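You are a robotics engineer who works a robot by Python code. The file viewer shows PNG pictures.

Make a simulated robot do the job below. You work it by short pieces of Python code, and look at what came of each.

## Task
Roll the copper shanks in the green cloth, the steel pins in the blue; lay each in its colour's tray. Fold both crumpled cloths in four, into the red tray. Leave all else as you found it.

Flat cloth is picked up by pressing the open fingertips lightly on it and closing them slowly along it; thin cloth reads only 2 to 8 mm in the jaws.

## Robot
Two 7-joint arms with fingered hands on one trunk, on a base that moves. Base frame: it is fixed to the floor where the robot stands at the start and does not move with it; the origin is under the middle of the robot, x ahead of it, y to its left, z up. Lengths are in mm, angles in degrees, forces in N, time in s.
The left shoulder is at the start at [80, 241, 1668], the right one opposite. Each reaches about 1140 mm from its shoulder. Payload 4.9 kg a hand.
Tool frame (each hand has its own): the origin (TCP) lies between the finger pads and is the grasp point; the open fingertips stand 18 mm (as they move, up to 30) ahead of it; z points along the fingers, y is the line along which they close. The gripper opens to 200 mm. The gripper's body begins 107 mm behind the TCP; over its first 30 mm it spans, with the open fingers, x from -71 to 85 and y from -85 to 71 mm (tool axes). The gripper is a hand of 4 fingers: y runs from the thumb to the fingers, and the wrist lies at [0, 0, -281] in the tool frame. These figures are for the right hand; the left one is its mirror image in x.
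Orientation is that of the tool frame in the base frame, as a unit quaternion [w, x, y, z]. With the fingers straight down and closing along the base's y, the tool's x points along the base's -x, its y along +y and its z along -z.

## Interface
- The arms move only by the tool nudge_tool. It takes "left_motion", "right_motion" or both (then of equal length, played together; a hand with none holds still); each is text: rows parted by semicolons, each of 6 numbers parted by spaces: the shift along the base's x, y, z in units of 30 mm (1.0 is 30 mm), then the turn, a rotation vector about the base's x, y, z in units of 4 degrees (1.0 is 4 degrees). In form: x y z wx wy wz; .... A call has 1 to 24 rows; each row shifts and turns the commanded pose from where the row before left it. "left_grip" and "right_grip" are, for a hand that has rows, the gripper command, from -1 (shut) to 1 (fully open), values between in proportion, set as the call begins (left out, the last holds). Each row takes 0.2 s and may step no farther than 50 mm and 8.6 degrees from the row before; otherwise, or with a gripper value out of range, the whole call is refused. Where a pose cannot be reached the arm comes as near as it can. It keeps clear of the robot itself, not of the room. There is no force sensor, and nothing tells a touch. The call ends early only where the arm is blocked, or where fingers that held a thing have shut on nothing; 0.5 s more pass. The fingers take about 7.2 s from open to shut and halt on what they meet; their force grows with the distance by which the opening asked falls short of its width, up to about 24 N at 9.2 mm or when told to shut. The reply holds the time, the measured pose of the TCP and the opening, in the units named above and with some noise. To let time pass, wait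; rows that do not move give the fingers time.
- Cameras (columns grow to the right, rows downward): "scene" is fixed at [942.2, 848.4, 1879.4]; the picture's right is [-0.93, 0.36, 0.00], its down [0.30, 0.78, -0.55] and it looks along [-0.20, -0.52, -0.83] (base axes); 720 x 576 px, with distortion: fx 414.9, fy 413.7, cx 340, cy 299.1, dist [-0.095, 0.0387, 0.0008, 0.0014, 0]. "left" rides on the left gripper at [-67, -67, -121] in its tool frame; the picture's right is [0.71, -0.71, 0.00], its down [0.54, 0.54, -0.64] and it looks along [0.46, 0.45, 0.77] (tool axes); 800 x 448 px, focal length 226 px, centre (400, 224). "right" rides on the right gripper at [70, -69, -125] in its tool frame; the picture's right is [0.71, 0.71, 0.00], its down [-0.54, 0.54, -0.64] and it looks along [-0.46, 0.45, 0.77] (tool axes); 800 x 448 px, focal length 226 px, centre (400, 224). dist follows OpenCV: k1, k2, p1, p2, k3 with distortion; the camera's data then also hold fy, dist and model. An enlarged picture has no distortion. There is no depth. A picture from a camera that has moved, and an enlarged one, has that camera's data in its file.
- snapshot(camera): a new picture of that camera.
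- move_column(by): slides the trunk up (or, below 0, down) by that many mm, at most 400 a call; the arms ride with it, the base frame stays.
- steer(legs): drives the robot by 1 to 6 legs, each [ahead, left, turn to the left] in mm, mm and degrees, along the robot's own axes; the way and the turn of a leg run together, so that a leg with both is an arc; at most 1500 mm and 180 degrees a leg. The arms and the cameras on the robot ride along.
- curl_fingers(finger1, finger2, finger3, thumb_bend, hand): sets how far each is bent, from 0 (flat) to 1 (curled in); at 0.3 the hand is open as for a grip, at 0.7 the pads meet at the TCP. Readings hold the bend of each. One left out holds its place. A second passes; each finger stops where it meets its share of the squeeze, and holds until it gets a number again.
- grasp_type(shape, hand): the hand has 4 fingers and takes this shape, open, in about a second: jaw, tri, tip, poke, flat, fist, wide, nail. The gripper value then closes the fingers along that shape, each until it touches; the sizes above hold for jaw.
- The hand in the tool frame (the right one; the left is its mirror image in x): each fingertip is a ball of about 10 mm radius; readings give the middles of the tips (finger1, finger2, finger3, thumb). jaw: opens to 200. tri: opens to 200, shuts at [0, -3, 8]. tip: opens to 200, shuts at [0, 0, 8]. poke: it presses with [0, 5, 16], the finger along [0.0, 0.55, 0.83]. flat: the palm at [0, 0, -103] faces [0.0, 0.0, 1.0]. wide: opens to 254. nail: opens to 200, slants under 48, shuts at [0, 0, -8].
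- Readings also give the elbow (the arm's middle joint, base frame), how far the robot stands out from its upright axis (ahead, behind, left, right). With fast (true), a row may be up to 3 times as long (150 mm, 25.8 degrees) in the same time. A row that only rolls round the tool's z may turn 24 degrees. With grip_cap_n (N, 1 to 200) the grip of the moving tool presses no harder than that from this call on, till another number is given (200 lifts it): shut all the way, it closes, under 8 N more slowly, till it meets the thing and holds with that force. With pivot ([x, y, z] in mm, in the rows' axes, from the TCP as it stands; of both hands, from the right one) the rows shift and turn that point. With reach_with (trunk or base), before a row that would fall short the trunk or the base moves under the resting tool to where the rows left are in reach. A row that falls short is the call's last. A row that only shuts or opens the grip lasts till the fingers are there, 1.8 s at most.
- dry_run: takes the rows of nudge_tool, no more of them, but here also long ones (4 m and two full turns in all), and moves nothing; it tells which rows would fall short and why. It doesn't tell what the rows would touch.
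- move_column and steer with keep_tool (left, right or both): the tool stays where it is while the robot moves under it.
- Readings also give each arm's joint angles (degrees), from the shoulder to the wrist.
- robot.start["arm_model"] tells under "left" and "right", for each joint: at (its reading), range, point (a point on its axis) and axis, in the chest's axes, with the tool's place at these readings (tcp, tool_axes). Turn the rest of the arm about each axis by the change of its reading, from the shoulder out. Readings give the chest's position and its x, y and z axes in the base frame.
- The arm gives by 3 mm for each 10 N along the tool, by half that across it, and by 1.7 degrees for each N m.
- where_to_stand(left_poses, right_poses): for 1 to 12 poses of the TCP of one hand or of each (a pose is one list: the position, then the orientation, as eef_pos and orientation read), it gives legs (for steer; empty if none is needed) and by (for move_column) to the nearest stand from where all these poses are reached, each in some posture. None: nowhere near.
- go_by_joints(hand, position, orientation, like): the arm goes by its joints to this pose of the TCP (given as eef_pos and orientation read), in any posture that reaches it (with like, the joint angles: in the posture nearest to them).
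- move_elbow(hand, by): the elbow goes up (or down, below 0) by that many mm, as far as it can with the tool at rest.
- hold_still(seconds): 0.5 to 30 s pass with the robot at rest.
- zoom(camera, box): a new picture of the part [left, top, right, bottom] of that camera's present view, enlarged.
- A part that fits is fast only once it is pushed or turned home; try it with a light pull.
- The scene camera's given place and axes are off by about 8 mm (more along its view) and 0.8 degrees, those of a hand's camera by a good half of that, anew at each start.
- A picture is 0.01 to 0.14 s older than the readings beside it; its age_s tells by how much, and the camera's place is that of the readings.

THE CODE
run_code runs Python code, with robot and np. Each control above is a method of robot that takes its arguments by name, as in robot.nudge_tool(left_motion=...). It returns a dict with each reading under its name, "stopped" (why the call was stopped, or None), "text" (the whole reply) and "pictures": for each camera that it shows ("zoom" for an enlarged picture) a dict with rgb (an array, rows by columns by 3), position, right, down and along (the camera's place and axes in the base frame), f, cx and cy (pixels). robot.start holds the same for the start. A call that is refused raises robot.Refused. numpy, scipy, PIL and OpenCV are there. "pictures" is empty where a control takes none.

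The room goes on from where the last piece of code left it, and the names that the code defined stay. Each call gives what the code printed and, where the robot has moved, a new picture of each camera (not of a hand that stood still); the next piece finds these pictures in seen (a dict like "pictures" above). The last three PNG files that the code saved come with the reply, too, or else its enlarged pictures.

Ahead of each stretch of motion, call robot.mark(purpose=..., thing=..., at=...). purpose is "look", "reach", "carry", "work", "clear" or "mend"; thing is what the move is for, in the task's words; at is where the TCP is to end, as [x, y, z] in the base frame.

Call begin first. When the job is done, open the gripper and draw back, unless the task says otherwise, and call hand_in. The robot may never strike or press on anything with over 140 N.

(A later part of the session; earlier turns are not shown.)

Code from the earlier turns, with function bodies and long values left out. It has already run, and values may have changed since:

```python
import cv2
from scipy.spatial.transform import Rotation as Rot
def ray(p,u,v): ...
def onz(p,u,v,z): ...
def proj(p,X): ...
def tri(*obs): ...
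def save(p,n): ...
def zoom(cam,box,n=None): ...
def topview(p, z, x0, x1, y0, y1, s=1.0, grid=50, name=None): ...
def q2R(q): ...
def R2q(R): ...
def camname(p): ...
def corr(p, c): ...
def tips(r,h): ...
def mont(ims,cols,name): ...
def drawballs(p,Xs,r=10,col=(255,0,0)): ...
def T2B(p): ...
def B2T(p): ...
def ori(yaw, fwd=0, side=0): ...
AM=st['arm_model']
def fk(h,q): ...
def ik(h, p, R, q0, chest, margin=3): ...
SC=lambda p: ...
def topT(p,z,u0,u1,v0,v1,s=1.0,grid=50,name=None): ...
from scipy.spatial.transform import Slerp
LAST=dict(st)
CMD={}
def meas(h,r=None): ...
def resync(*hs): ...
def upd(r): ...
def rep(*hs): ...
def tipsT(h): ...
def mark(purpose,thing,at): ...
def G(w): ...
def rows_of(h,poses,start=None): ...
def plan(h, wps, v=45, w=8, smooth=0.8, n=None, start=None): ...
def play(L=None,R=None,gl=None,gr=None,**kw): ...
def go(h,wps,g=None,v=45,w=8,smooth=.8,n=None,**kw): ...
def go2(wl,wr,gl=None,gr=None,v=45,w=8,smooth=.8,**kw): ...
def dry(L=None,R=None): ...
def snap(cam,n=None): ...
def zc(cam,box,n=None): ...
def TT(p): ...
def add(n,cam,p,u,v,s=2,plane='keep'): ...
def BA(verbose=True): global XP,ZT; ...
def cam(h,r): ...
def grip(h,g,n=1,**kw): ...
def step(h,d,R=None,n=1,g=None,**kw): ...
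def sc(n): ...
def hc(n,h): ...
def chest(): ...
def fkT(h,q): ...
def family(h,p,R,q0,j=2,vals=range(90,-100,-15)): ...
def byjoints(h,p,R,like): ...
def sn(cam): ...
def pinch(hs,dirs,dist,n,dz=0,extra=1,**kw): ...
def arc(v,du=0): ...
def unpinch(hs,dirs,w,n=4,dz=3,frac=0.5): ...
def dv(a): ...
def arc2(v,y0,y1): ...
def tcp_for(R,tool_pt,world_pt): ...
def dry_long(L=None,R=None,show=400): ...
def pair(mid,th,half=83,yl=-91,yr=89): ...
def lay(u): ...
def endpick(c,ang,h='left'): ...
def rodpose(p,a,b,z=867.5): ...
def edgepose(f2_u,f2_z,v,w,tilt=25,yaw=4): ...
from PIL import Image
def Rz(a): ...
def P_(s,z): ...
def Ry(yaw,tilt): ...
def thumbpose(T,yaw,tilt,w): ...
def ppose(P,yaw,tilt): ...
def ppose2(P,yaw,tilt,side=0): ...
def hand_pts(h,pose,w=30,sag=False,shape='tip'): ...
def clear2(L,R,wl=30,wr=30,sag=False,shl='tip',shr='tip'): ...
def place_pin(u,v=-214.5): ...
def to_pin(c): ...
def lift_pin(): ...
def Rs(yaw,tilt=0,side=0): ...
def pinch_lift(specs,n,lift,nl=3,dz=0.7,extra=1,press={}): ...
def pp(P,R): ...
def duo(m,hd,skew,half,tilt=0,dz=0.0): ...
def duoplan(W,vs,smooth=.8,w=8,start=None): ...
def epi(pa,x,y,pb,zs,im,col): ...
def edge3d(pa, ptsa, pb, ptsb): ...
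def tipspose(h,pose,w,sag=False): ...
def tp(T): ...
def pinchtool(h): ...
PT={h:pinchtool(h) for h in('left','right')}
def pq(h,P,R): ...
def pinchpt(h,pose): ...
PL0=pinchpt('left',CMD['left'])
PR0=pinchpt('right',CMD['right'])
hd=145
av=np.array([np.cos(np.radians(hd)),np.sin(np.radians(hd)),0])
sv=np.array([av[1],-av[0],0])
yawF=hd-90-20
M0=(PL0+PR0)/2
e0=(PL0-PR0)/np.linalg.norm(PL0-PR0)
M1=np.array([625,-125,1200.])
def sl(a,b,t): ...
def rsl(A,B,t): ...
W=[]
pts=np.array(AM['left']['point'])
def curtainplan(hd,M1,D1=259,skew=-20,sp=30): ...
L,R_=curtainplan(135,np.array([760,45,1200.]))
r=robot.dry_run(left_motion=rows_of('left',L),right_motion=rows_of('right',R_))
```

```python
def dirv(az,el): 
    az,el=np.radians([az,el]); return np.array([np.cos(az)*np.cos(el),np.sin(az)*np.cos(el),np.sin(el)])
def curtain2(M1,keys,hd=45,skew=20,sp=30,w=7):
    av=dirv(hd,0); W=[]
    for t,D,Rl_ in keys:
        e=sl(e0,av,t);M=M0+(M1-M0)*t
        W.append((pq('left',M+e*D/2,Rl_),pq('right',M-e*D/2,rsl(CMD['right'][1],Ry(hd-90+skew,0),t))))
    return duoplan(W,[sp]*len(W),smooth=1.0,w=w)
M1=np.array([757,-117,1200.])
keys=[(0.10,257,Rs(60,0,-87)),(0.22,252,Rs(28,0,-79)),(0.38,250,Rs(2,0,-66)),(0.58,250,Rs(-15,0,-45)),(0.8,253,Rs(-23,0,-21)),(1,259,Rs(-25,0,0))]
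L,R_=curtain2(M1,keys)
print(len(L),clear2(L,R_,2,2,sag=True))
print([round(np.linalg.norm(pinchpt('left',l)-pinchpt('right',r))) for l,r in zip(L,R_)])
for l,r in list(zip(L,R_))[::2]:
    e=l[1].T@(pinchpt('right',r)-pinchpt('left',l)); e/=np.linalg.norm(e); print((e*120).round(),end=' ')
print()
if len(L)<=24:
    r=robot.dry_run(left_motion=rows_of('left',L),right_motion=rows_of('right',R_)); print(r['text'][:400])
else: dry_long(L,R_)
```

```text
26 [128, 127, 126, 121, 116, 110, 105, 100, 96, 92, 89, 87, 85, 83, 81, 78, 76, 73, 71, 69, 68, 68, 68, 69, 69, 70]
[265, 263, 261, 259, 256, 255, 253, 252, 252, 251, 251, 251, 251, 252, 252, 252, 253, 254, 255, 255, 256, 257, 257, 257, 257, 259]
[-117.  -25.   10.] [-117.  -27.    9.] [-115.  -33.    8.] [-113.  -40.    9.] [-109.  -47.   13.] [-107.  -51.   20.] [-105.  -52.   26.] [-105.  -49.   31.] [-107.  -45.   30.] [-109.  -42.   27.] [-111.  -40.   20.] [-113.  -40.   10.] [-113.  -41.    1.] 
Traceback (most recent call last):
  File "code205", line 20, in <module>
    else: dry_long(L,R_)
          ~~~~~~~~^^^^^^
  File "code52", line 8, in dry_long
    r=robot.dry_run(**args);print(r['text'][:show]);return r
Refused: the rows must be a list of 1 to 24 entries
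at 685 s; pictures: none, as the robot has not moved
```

```python
L,R_=curtain2(M1,keys,w=7.8,sp=34)
print(len(L),min(clear2(L,R_,2,2,sag=True)))
def mxstep(h,ps):
    ps=[CMD[h]]+list(ps)
    return max(np.linalg.norm(a[0]-b[0]) for a,b in zip(ps[:-1],ps[1:])).round(1),max(np.degrees(Rot.from_matrix(a[1]@b[1].T).magnitude()) for a,b in zip(ps[:-1],ps[1:])).round(1)
print(mxstep('left',L),mxstep('right',R_))
r=robot.dry_run(left_motion=rows_of('left',L),right_motion=rows_of('right',R_)); print(r['text'][:400])
def simq(h,ps):
    q=np.array(LAST[h+'_joint angles']);ch=chest();out=[]
    for p,R in ps:
        q,e=ik(h,p,R,q,ch); out.append(np.r_[q,e])
    return np.array(out)
print(simq('left',L)[::2].round().astype(int))
```

```text
24 68
(np.float64(13.0), np.float64(7.5)) (np.float64(12.6), np.float64(1.9))
every row is in reach
left fingertips at the last pose, as now bent (base frame): [[810.0, 31.0, 1204.0], [843.0, 141.0, 1201.0], [865.0, 256.0, 1206.0], [829.0, 146.0, 1202.0]]
right fingertips at the last pose, as now bent (base frame): [[721.0, 52.0, 1210.0], [702.0, -74.0, 1199.0], [664.0, -183.0, 1205.0], [686.0, -70.0, 1203.0]]
[[  61   37 -133  114  116   73    3    0]
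 [  63   47 -135  117  119   63    9    0]
 [  63   58 -135  117  118   47   19    0]
 [  63   67 -133  115  109   30   35    0]
 [  54   81 -135  110   84   28   71    0]
 [  42   94 -142  103   65   36   99    0]
 [  36  100 -144   95   44   40  121    0]
 [  30  105 -144   91   26   42  138    0]
 [  25  111 -144   88   10   44  152    0]
 [  19  117 -144   89   -6   43  166    0]
 [  16  121 -144   90  -14   44  169   44]
 [  13  121 -144   85  -20   49  169   90]]
at 685 s; pictures: scene
```

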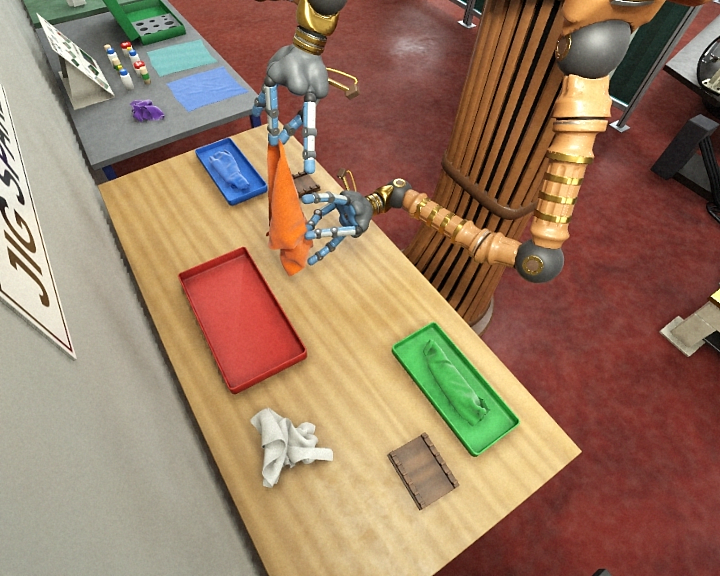

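```python
hd=45; av=dirv(hd,0); sv=dirv(hd-90,0); yawF=-25
def cur(s,z,D=259,tilt=0,org=None,yaw=None):
    M=np.array([org[0],org[1],0.])+sv*s+[0,0,z]; R=Ry(yawF if yaw is None else yaw,tilt)
    return pq('left',M+av*D/2,R),pq('right',M-av*D/2,R)
org=np.array([718,-78.])
rest=[cur(s,z,tilt=t,org=org) for s,z,t in [(-20,1160,0),(-100,1085,0),(-215,990,0),(-150,995,-5),(-60,965,-15),(-10,900,-25),(-8,882,-25)]]
LL=L[1::2]+[a for a,b in rest]; RR=R_[1::2]+[b for a,b in rest]
r=robot.dry_run(left_motion=rows_of('left',LL),right_motion=rows_of('right',RR)); print(r['text'][:600])
print(clear2(LL,RR,2,2,sag=True))
```

```text
every row is in reach
left fingertips at the last pose, as now bent (base frame): [[759.0, 66.0, 886.0], [790.0, 176.0, 880.0], [814.0, 290.0, 887.0], [777.0, 181.0, 887.0]]
right fingertips at the last pose, as now bent (base frame): [[672.0, 86.0, 892.0], [647.0, -39.0, 877.0], [614.0, -149.0, 888.0], [635.0, -36.0, 888.0]]
[127, 120, 108, 97, 89, 85, 80, 74, 70, 68, 68, 70, 70, 70, 70, 70, 68, 64, 64]
at 685 s; pictures: scene
```

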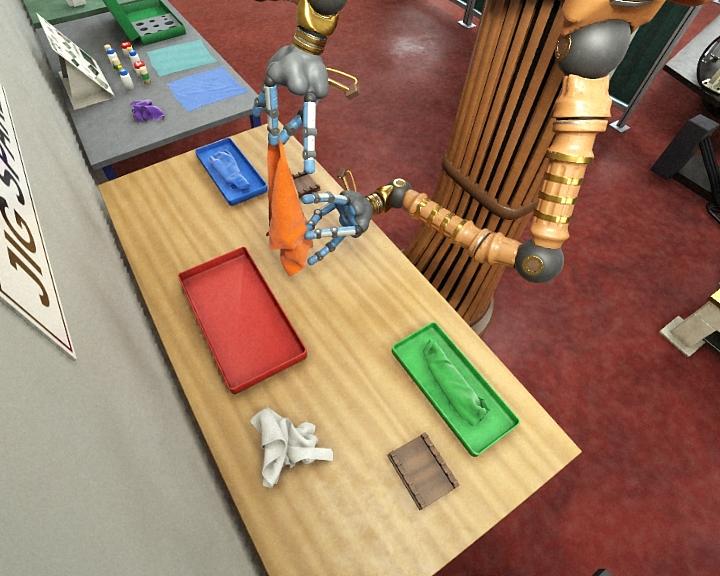

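```python
M1=np.array([757,-117,1205.])
L,R_=curtain2(M1,keys,w=7.8,sp=34)
n=len(L); bump=[np.array([0,0,22*np.sin(np.pi*(k+1)/n)**2]) for k in range(n)]
L=[(p+b,R) for (p,R),b in zip(L,bump)]; R_=[(p+b,R) for (p,R),b in zip(R_,bump)]
r=robot.dry_run(left_motion=rows_of('left',L),right_motion=rows_of('right',R_)); print(r['text'][:60])
assert r['text'].startswith('every')
mark('work','orange cloth',L[-1][0])
r=play(L,R_)
rep('left','right')
p=sn('scene'); c=proj(p,M1-[0,0,130])[0]
zoom('scene',[c[0]-100,c[1]-80,c[0]+100,c[1]+80],'z1')
```

```text
every row is in reach
left fingertips at the last pose, as n
left p [ 848.9  -26.7 1216.4] err [-1.4 -1.4  0.4] rot err [ 0.3  0.  -0.2] w 0.0 tip q [24, 105, -107, 94, 104, -73, 41]
   tips [[-114.5, 0.3, 7.0], [-2.7, 6.0, 10.8], [114.9, 0.0, 6.2], [0.4, -8.3, 10.2]] bend [0.26, 0.67, 0.26, 0.7]
right p [ 662.7 -208.9 1216.5] err [ 0.1 -1.6 -0.1] rot err [-0.  -0.   0.1] w 0.0 tip q [48, 83, -87, 130, 86, -97, 106]
   tips [[126.8, -0.3, 2.2], [-0.4, 10.7, 13.9], [-115.4, 0.2, 5.8], [0.5, -4.4, 9.3]] bend [0.17, 0.65, 0.26, 0.7]
at 692 s; pictures: scene, right, left, z1.png
```

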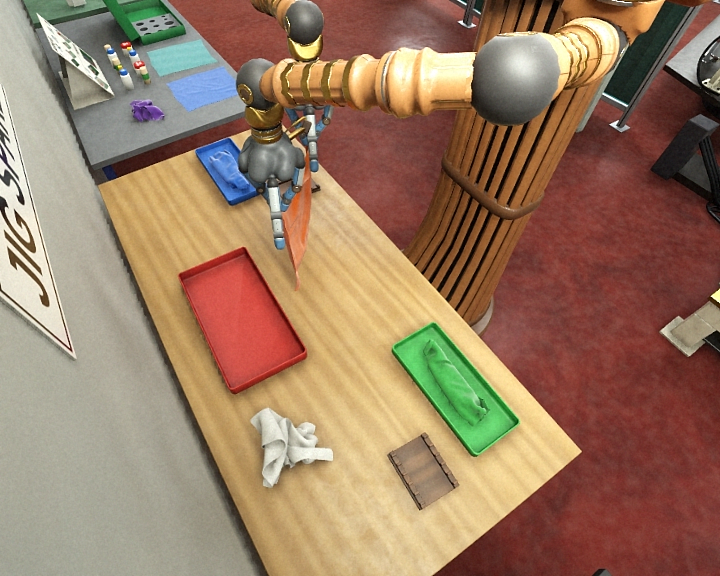

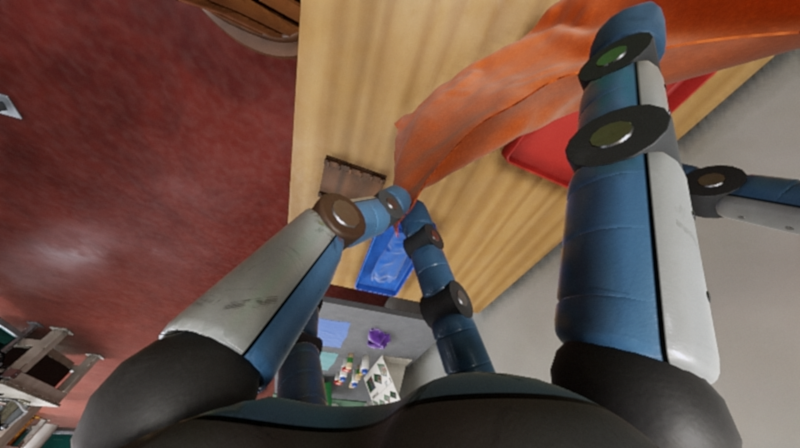

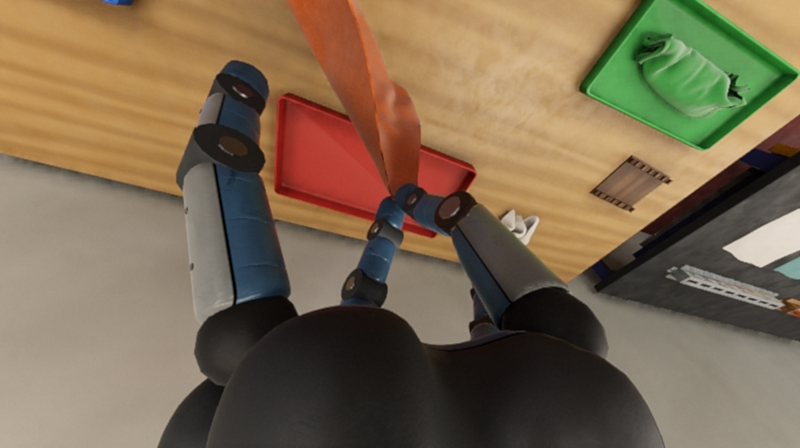

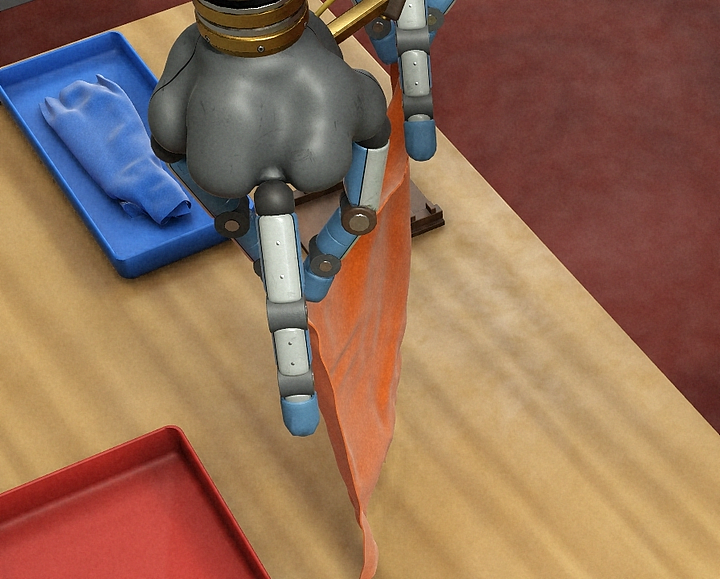

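```python
zoom('scene',[c[0]-40,c[1]-50,c[0]+60,c[1]+100],'z1')
zoom('left',[280,0,480,200],'z2')
zoom('right',[370,0,690,210],'z3')
```

```text
at 693 s; pictures: z1.png, z2.png, z3.png
```

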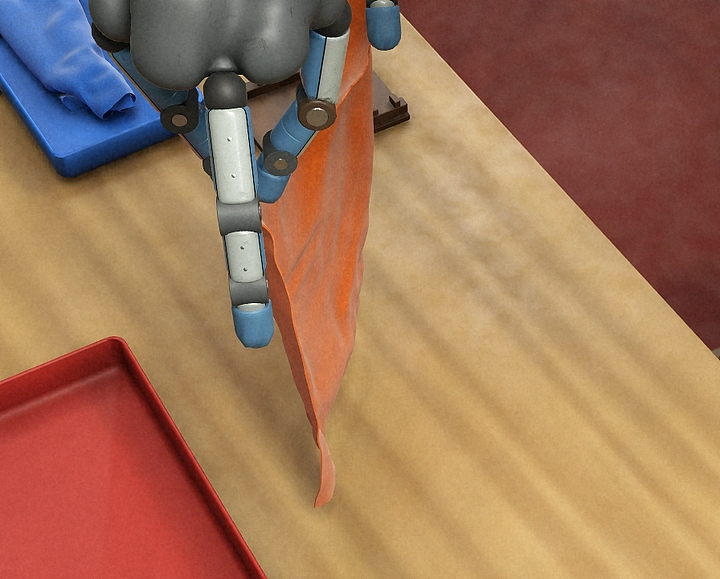

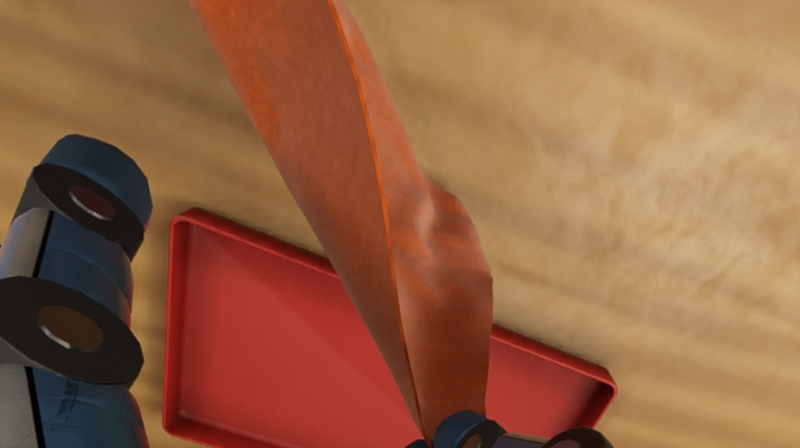

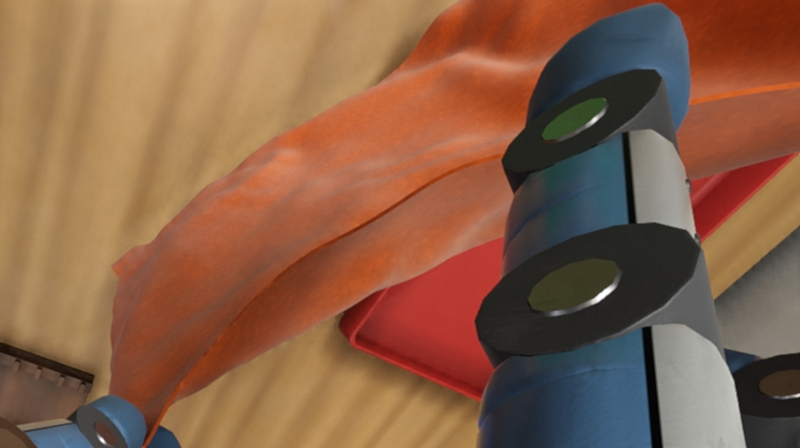

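```python
ps=sc('z1');pl=hc('z2','left');pr=hc('z3','right')
print('BL',tri((ps,316,507),(pl,492,277)))
PLm=pinchpt('left',meas('left'));PRm=pinchpt('right',meas('right'));print(PLm,PRm)
def asz(X): X=np.atleast_2d(X); d=X-np.r_[org,0]; return np.c_[d@av,d@sv,X[:,2]].round(1)
def e3(pa,ptsa,pb,ptsb):
    B=np.array(ptsb,float);t=np.linspace(0,len(B)-1,200);Bi=np.stack([np.interp(t,range(len(B)),B[:,i]) for i in(0,1)],1);out=[]
    for a in ptsa:
        best=min((tri((pa,*a),(pb,*b)) for b in Bi),key=lambda x:x[1][0]); out.append(np.r_[best[0],best[1][0]])
    return np.array(out)
E=e3(pr,[(150,440),(180,383),(225,325),(290,265),(380,213),(450,175),(500,156),(700,98),(790,86)],pl,[(428,440),(412,380),(398,290),(385,200),(365,110),(345,45),(332,0)])
print(np.c_[asz(E[:,:3]),E[:,3]]); print(asz([PLm,PRm]))
E=e3(ps,[(305,150),(325,115),(345,92),(362,70),(368,40)],pr,[(150,440),(180,383),(225,325),(290,265),(380,213),(450,175),(500,156),(700,98),(790,86)])
print(np.c_[asz(E[:,:3]),E[:,3]])
for z in(890,900,910): print(asz(onz(pr,112,266,z)), proj(ps,onz(pr,112,266,z)))
```

```text
BL (array([852.4,  16.7, 927.2]), [0.6, 0.6])
[ 847.19793138  -26.73337288 1205.39983215] [ 665.56662156 -210.19936491 1204.9       ]
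[[ -52.7  -62.3 1455.8   43.8]
 [ -65.1  -69.9 1486.5   40.5]
 [ -87.4  -82.  1532.9   37.4]
 [ -25.    62.6 1052.2   26. ]
 [  -5.3   48.  1101.1   11.1]
 [   3.5   38.9 1135.1    4.4]
 [   7.2   34.4 1156.1    2. ]
 [ 176.3  103.3 1016.7    0. ]
 [ 157.    88.  1078.7    0. ]]
[[ 127.6   55.1 1205.4]
 [-130.6   56.4 1204.9]]
[[ 6.1200e+01  4.2500e+01  1.1763e+03  0.0000e+00]
 [ 4.1200e+01  3.4200e+01  1.1894e+03  0.0000e+00]
 [-4.6300e+01  5.0100e+01  1.1316e+03  0.0000e+00]
 [-1.8200e+01  2.7300e+01  1.1779e+03  1.0000e-01]
 [-5.1500e+01  3.2400e+01  1.1750e+03  0.0000e+00]]
[[-156.1   83.4  890. ]] [[362.22779938 223.63138234]]
[[-154.7   80.9  900. ]] [[363.95518528 216.88759744]]
[[-153.2   78.3  910. ]] [[365.70693718 210.04868669]]
at 693 s; pictures: none, as the robot has not moved
```

```python
W=[cur(s,z,D=D,org=org) for s,z,D in [(12,1152,265),(-105,1098,268),(-198,992,268)]]
L,R_=duoplan(W,[28,28,26],smooth=1.0,w=7)
r=robot.dry_run(left_motion=rows_of('left',L),right_motion=rows_of('right',R_)); print(len(L),r['text'][:60])
assert r['text'].startswith('every')
mark('work','orange cloth',L[-1][0])
r=play(L,R_)
rep('left','right')
p=sn('scene'); c=proj(p,np.array([660,-20,880.]))[0]
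zoom('scene',[c[0]-100,c[1]-80,c[0]+100,c[1]+80],'z1')
```

```text
15 every row is in reach
left fingertips at the last pose, as n
left p [ 674.3  155.6 1003.8] err [-0.2 -1.2  0.8] rot err [ 0.1  0.1 -0.2] w 0.0 tip q [45, 97, -128, 122, 74, -55, 54]
   tips [[-114.5, 0.3, 7.0], [-2.7, 6.0, 10.8], [114.9, 0.0, 6.2], [0.4, -8.3, 10.2]] bend [0.26, 0.68, 0.26, 0.7]
right p [ 480.5  -32.4 1003.8] err [ 0.1 -0.9  0.2] rot err [-0.2  0.1  0.1] w 0.0 tip q [24, 64, -113, 132, 56, -92, 138]
   tips [[126.8, -0.3, 2.2], [-0.4, 10.7, 13.9], [-115.4, 0.2, 5.8], [0.5, -4.4, 9.3]] bend [0.17, 0.65, 0.26, 0.7]
at 698 s; pictures: scene, right, left, z1.png
```

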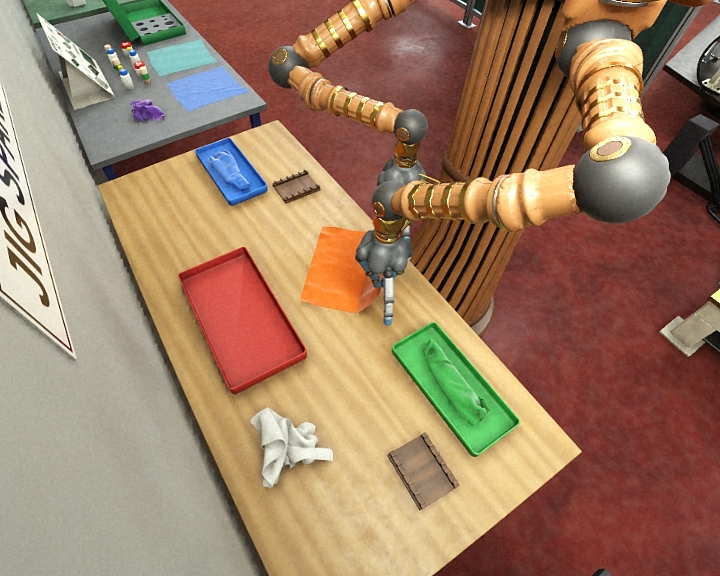

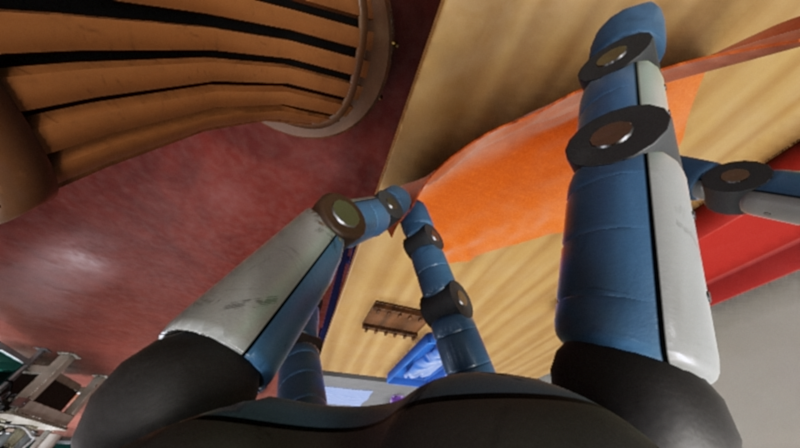

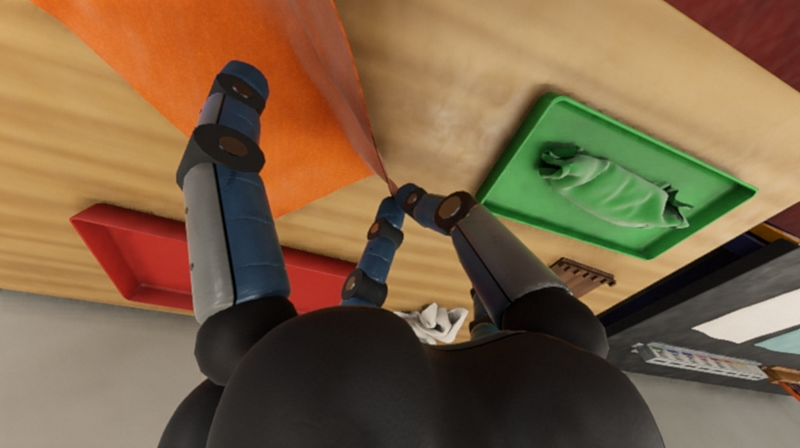

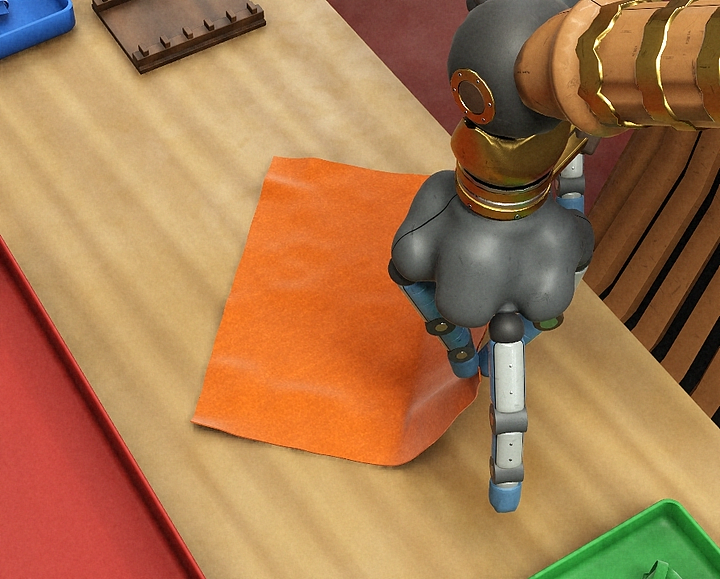

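```python
ps=sc('z1')
for n_,(x,y) in dict(BL=(192,422),BR=(273,157),m=(233,287),l1=(280,447),l2=(360,462),l3=(400,464),r1=(320,158),r2=(430,176)).items():
    X=onz(ps,x,y,863); print(n_,X.round(),asz(X))
zoom('left',[330,150,450,220],'z2'); zoom('right',[360,165,460,245],'z3')
topview(ps,863,480,900,-260,180,s=1.6,grid=20,name='t')
```

```text
BL [841.  10. 863.] [[149.6  25.  863. ]]
BR [ 636. -209.  863.] [[-150.6   34.   863. ]]
m [743. -94. 863.] [[  6.3  29.5 863. ]]
l1 [793.  69. 863.] [[156.6 -50.9 863. ]]
l2 [745. 115. 863.] [[ 155.7 -116.9  863. ]]
l3 [719. 133. 863.] [[ 150.2 -148.5  863. ]]
r1 [ 599. -185.  863.] [[-159.4   -8.7  863. ]]
r2 [ 525. -112.  863.] [[-160.8 -112.2  863. ]]
at 698 s; pictures: z2.png, z3.png, t.png
```

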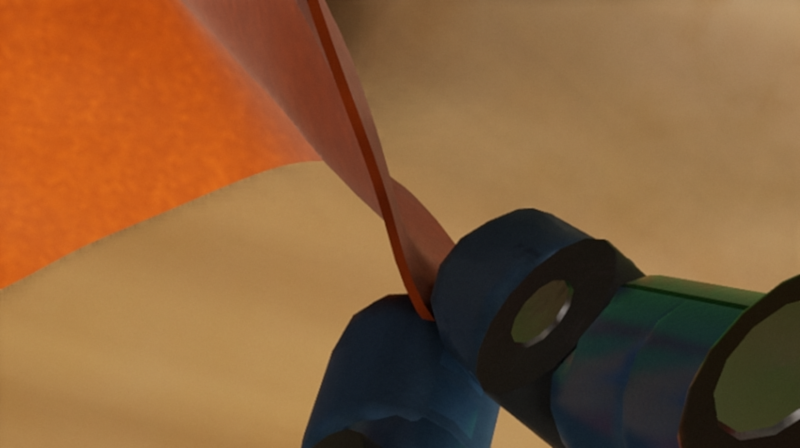

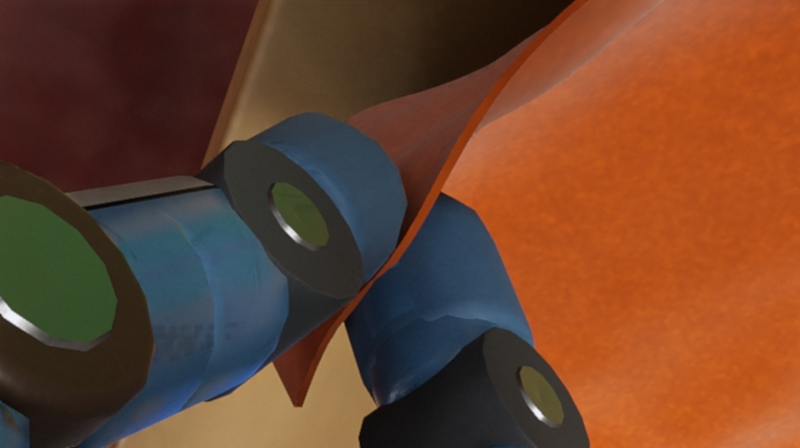

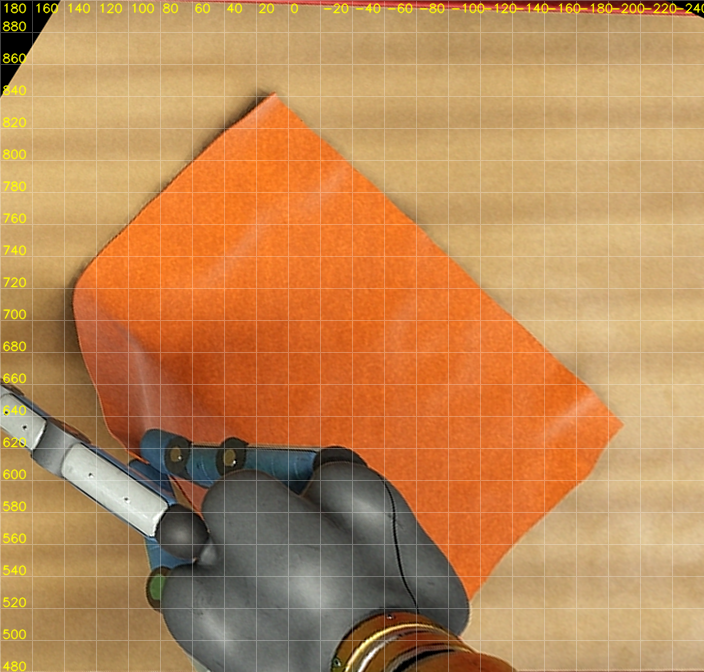

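```python
def ptas(a_,s_,z): return np.r_[org,0]+av*a_+sv*s_+[0,0,z]
res=[]
PLf=ptas(-1.5,-116,873);PRf=ptas(-1.5,18,873)
for fl in (0,180):
 for fr_ in (0,180):
  for kl in range(-45,46,5):
   for kr in range(-45,46,5):
    if kl*kr<=0 and abs(kl)+abs(kr)<40: continue
    for tl_ in (0,4):
        # lean outward about each pinch axis
        sl_=tl_*(-1 if fl==0 else 1); sr_=tl_*(1 if fr_==0 else -1)
        A=pp(PLf,Rs(45+kl-fl,0,sl_));B=pp(PRf,Rs(45+kr-fr_,0,sr_))
        cc=min(clear2([A],[B],38,38)[0],clear2([A],[B],6,6,sag=True)[0])
        res.append((cc,fl,fr_,kl,kr,tl_))
res.sort(reverse=True)
for t_ in (0,4):
    print([r for r in res if r[5]==t_][:12])
print([r for r in res if max(abs(r[3]),abs(r[4]))<=30][:10])
```

```text
[(-2, 180, 180, 45, 45, 0), (-2, 180, 180, 45, 40, 0), (-2, 180, 180, 45, -20, 0), (-2, 180, 180, 40, 45, 0), (-2, 180, 180, 40, 40, 0), (-2, 180, 180, 20, -45, 0), (-2, 180, 180, -20, 45, 0), (-2, 180, 180, -40, -40, 0), (-2, 180, 180, -40, -45, 0), (-2, 180, 180, -45, 20, 0), (-2, 180, 180, -45, -40, 0), (-2, 180, 180, -45, -45, 0)]
[(8, 180, 180, 45, 45, 4), (8, 180, 180, -45, -45, 4), (8, 180, 0, 45, 45, 4), (8, 0, 180, -45, -45, 4), (0, 180, 180, 45, -15, 4), (0, 180, 180, 40, 40, 4), (0, 180, 180, 15, -45, 4), (0, 180, 180, -15, 45, 4), (0, 180, 180, -40, -40, 4), (0, 180, 180, -45, 15, 4), (0, 180, 0, 40, 40, 4), (0, 180, 0, -15, 45, 4)]
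[(-6, 180, 180, 30, -10, 4), (-6, 180, 180, 10, 10, 4), (-6, 180, 180, 10, -30, 4), (-6, 180, 180, -10, 30, 4), (-6, 180, 180, -10, -10, 4), (-6, 180, 180, -30, 10, 4), (-6, 180, 0, 30, -10, 4), (-6, 180, 0, 10, 10, 4), (-6, 180, 0, -10, 30, 4), (-6, 180, 0, -10, -10, 4)]
at 698 s; pictures: none, as the robot has not moved
```

```python
def two(sl_,sr_,z,al,ar,tilt,yaw):
    R=Ry(yaw,tilt); return pq('left',ptas(al,sl_,z),R),pq('right',ptas(ar,sr_,z),R)
W=[two(-132,-129,996,136,-134,-5,-25),two(-62,-56,977,137.5,-134.5,-12,-23),two(-8,0,927,138.5,-135,-18,-20),two(14,22,889,139,-135,-20,-17),two(15,23,882,139,-135,-20,-17)]
L,R_=duoplan(W,[26,26,22,14,6],smooth=0.8,w=7)
print(len(L),min(clear2(L,R_,2,2,sag=True)), tipspose('left',L[-1],2,True).round(), tipspose('left',L[-1],20).round(),tipspose('right',R_[-1],2,True).round())
r=robot.dry_run(left_motion=rows_of('left',L),right_motion=rows_of('right',R_)); print(r['text'][:60])
assert r['text'].startswith('every')
mark('work','orange cloth',L[-1][0])
r=play(L,R_)
rep('left','right')
zoom('scene',[c[0]-100,c[1]-80,c[0]+100,c[1]+80],'z1')
```

```text
16 74 [[ 864.  120.  886.]
 [ 839.    7.  881.]
 [ 796. -101.  886.]
 [ 820.   13.  888.]] [[ 879.  147.  904.]
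 [ 847.    4.  877.]
 [ 794. -132.  904.]
 [ 812.   15.  891.]] [[ 672.  -79.  888.]
 [ 647. -192.  883.]
 [ 604. -300.  888.]
 [ 627. -186.  890.]]
every row is in reach
left fingertips at the last pose, as n
left p [831.    7.2 892.7] err [-1.2 -1.8  0.9] rot err [ 0.4 -0.  -0. ] w 0.0 tip q [10, 76, -120, 57, 104, -75, 28]
   tips [[-114.5, 0.3, 7.0], [-1.0, 6.4, 10.5], [114.9, 0.0, 6.2], [0.4, -8.3, 10.2]] bend [0.26, 0.68, 0.26, 0.7]
right p [ 639.8 -191.5  894.4] err [ 0.1 -1.4  0.4] rot err [-0.  -0.3 -0.2] w 0.0 tip q [44, 66, -116, 101, 80, -75, 78]
   tips [[126.8, -0.3, 2.2], [0.1, 10.6, 13.6], [-115.4, 0.2, 5.8], [0.5, -4.4, 9.3]] bend [0.17, 0.65, 0.26, 0.7]
at 702 s; pictures: scene, right, left, z1.png
```

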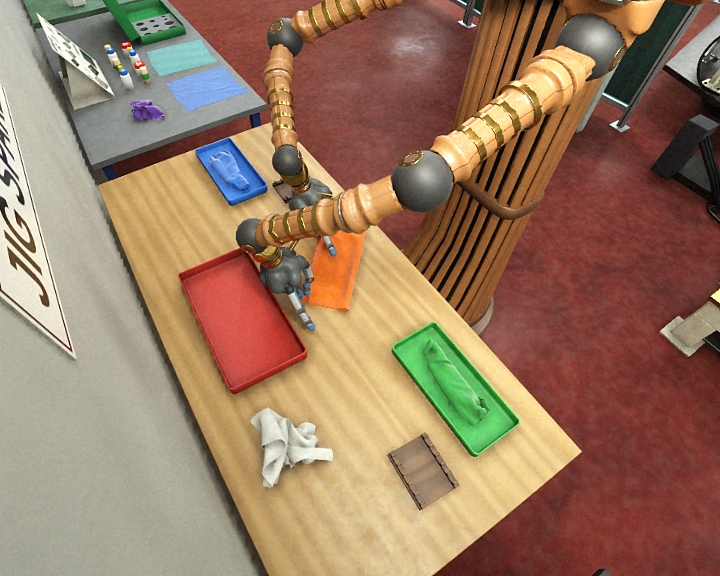

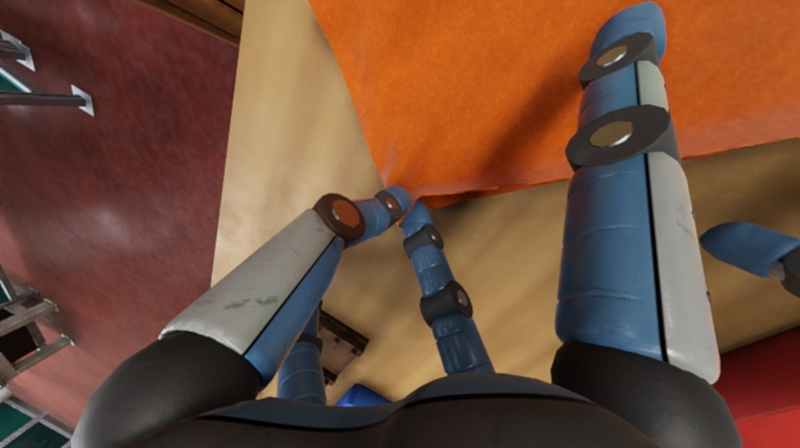

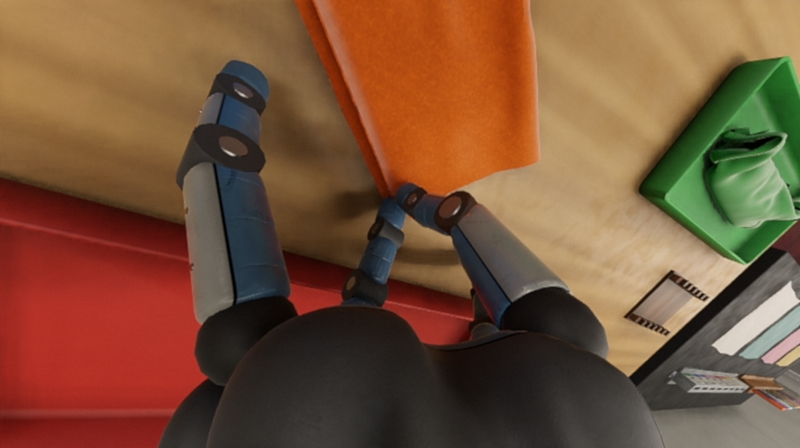

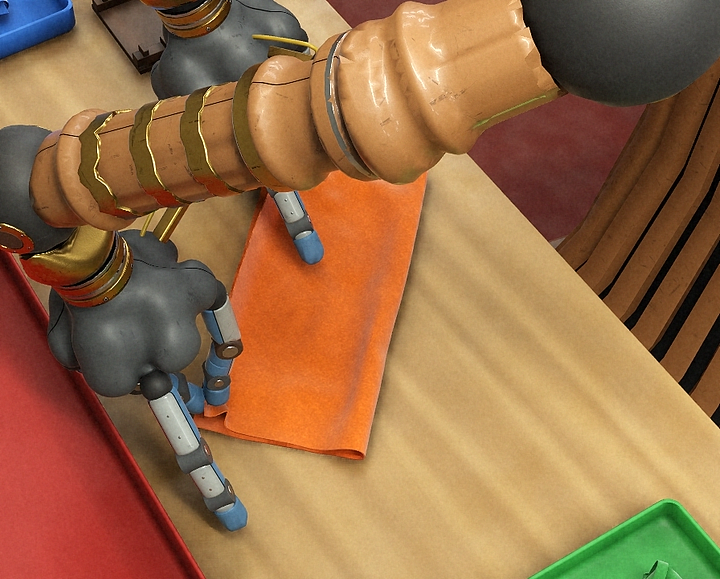

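```python
def asview(p,z,a0,a1,s0,s1,scale=2,grid=20,name=None):
    # image: right=+a, up=+s
    Hh=int((s1-s0)*scale);Ww=int((a1-a0)*scale)
    aa,ss=np.meshgrid(a0+(np.arange(Ww)+.5)/scale,s1-(np.arange(Hh)+.5)/scale)
    P=np.r_[org,z]+aa.ravel()[:,None]*av+ss.ravel()[:,None]*sv
    uv=proj(p,P).astype(np.float32); uv[((P-p['position'])@p['along'])<1]=-10
    im=cv2.remap(p['rgb'],uv[:,0].reshape(Hh,Ww),uv[:,1].reshape(Hh,Ww),cv2.INTER_CUBIC)
    ov=im.copy()
    for x in range(int(np.ceil(a0/grid))*grid,int(a1)+1,grid): cv2.line(ov,(int((x-a0)*scale),0),(int((x-a0)*scale),Hh),(255,255,255),1)
    for y in range(int(np.ceil(s0/grid))*grid,int(s1)+1,grid): cv2.line(ov,(0,int((s1-y)*scale)),(Ww,int((s1-y)*scale)),(255,255,255),1)
    im=cv2.addWeighted(im,.8,ov,.2,0)
    for x in range(int(np.ceil(a0/grid))*grid,int(a1)+1,grid): cv2.putText(im,str(x),(int((x-a0)*scale)+2,12),0,.35,(255,255,0),1,cv2.LINE_AA)
    for y in range(int(np.ceil(s0/grid))*grid,int(s1)+1,grid): cv2.putText(im,str(y),(2,int((s1-y)*scale)-2),0,.35,(255,255,0),1,cv2.LINE_AA)
    if name: save(im,name)
    return im
zoom('left',[270,0,560,230],'z2'); zoom('right',[290,0,800,286],'z3')
mont([asview(hc('z2','left'),864,-180,180,-150,60),asview(hc('z3','right'),864,-180,180,-150,60),asview(sc('z1'),864,-180,180,-150,60)],1,'m')
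zoom('left',[340,130,440,210],'z4'); zoom('right',[370,160,530,240],'z5')
```

```text
at 702 s; pictures: m.png, z4.png, z5.png
```

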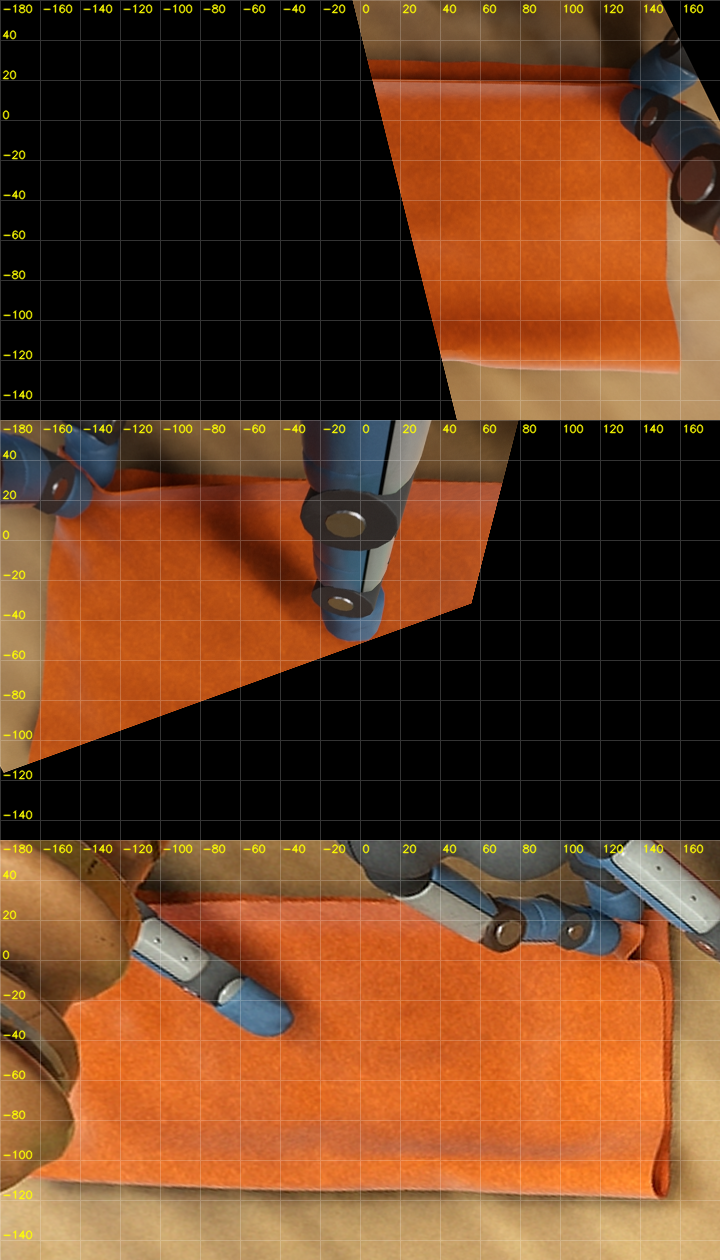

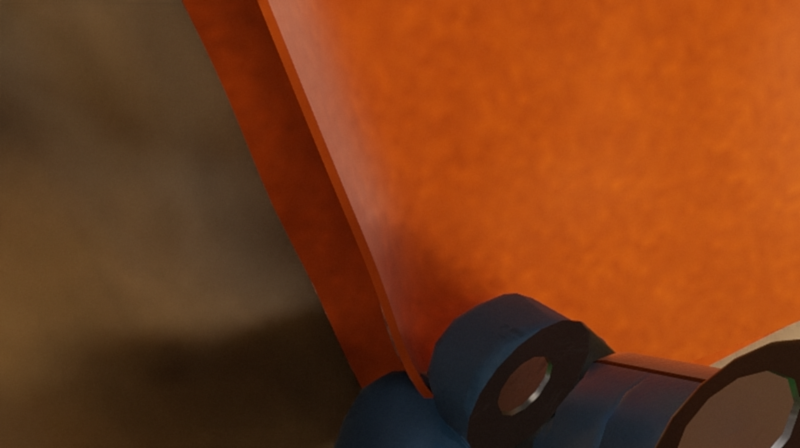

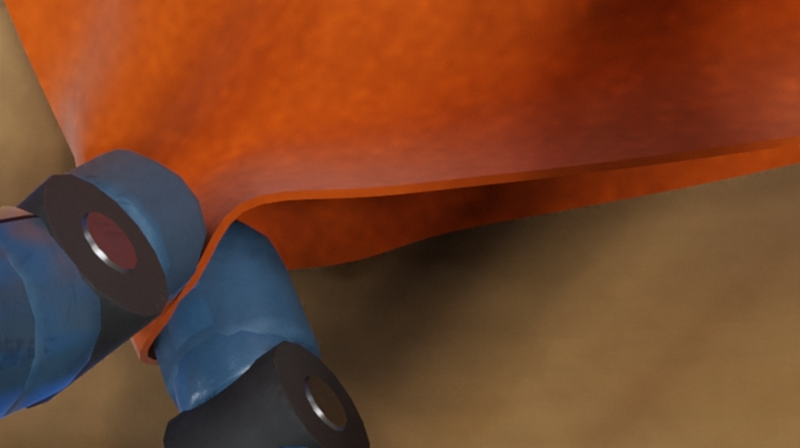

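```python
def hold(h,n): return [CMD[h]]*n
pl0,Rl0=CMD['left'];pr0,Rr0=CMD['right']
wl=[(pl0+sv*7+[0,0,6],Rl0,7),(pl0+sv*8+[0,0,35],Rl0,18),(ptas(95,-105,1000),Ry(31,0),32)]
wr=[(pr0+sv*7+[0,0,6],Rr0,7),(pr0+sv*8+[0,0,35],Rr0,18),(ptas(-80,60,1000),Ry(50,0),32)]
n=max(len(plan('left',wl)),len(plan('right',wr)))
L=hold('left',1)+plan('left',wl,n=n); R_=hold('right',1)+plan('right',wr,n=n)
print(len(L),clear2(L,R_,38,38),mxstep('left',L),mxstep('right',R_))
r=robot.dry_run(left_motion=rows_of('left',L),right_motion=rows_of('right',R_)); print(r['text'][:60])
print([round(l[0][2]) for l in L],[round(l[0][2]) for l in R_])
```

```text
15 [91, 91, 91, 91, 87, 79, 70, 63, 59, 56, 53, 52, 54, 56, 58] (np.float64(19.2), np.float64(6.3)) (np.float64(13.3), np.float64(7.6))
every row is in reach
left fingertips at the last pose, as n
[892, 893, 897, 905, 916, 928, 938, 947, 956, 965, 973, 982, 990, 996, 1000] [894, 896, 902, 913, 927, 937, 945, 953, 960, 968, 976, 983, 991, 997, 1000]
at 702 s; pictures: scene
```

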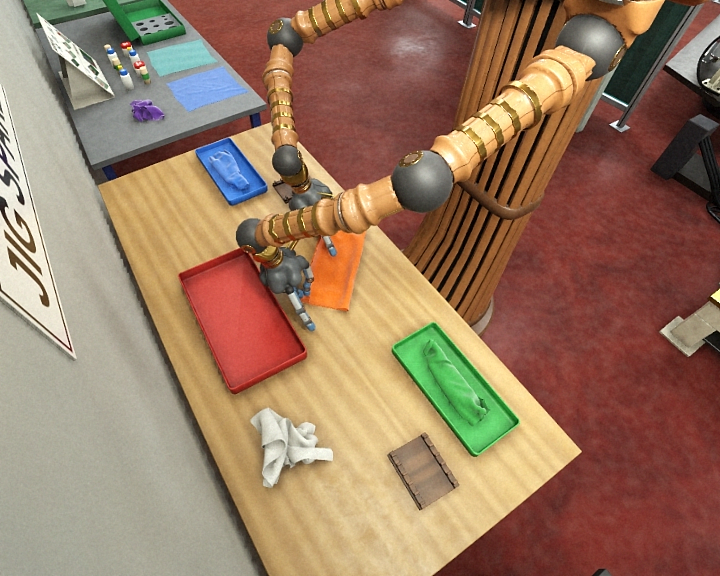

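```python
L=hold('left',2)+L; R_=hold('right',2)+R_
mark('clear','orange cloth',L[-1][0])
r=play(L,R_,gl=G(40),gr=G(40))
rep('left','right')
zoom('scene',[c[0]-100,c[1]-80,c[0]+100,c[1]+80],'z1')
```

```text
left p [ 709.7   62.9 1000.7] err [-1.3 -0.5  0.7] rot err [ 0.2  0.3 -0.1] w 40.0 tip q [32, 96, -127, 114, 80, -54, 115]
   tips [[-142.9, 0.4, -11.0], [0.2, 30.2, 8.6], [146.3, -0.1, -12.1], [-0.3, -29.9, 8.4]] bend [0.0, 0.62, 0.0, 0.62]
right p [ 703.5 -177.6 1000.2] err [-0.4 -0.6  0.2] rot err [0.3 0.1 0.1] w 39.5 tip q [40, 81, -114, 114, 71, -72, 29]
   tips [[144.0, 0.5, -10.7], [-0.1, 29.8, 8.2], [-143.3, -0.3, -10.7], [-0.3, -30.4, 7.7]] bend [0.0, 0.62, 0.0, 0.62]
at 707 s; pictures: scene, right, left, z1.png
```

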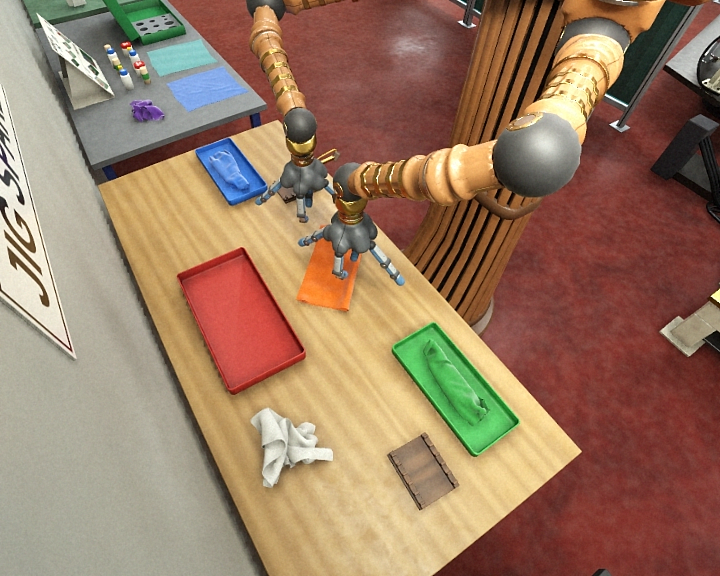

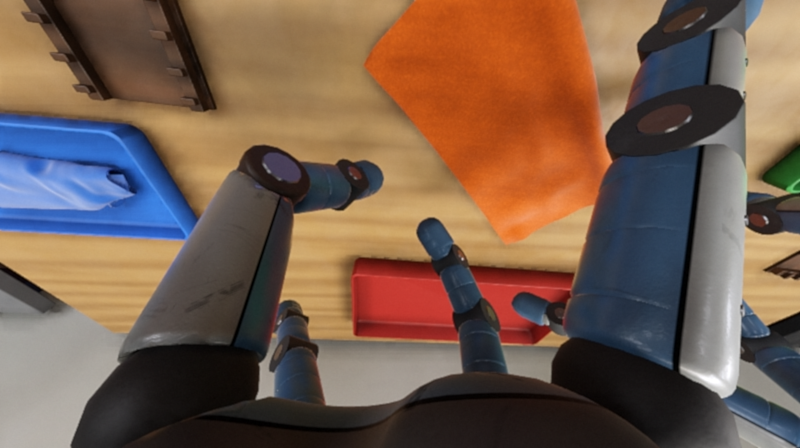

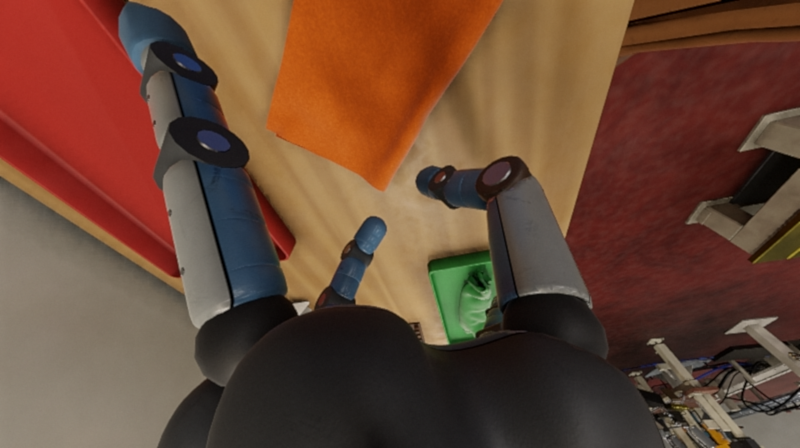

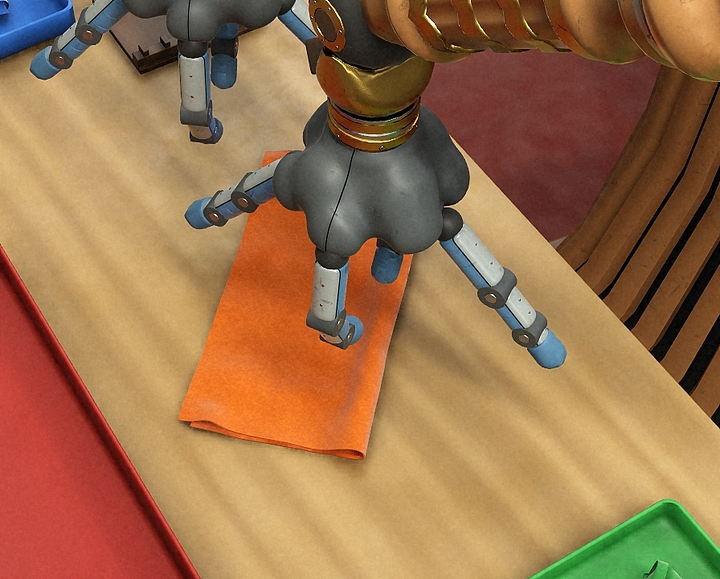

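```python
p=sn('scene'); p0=robot.start['pictures']['scene']
p0T=dict(p); p0T['rgb']=p0['rgb']
a_=topview(p0T,899,860,1160,-280,220,s=1.6,grid=50); b_=topview(p,899,860,1160,-280,220,s=1.6,grid=50)
mont([a_,b_],1,'tray')
pl=sn('left');pr=sn('right')
zoom('left',[240,0,520,200],'z2'); zoom('right',[350,0,630,250],'z3')
mont([asview(hc('z2','left'),865,-180,180,-140,60),asview(hc('z3','right'),865,-180,180,-140,60),asview(sc('z1'),865,-180,180,-140,60)],1,'m')
save(np.array(Image.open('tray.png')),'tray2')
```

```text
at 707 s; pictures: z3.png, m.png, tray2.png
```

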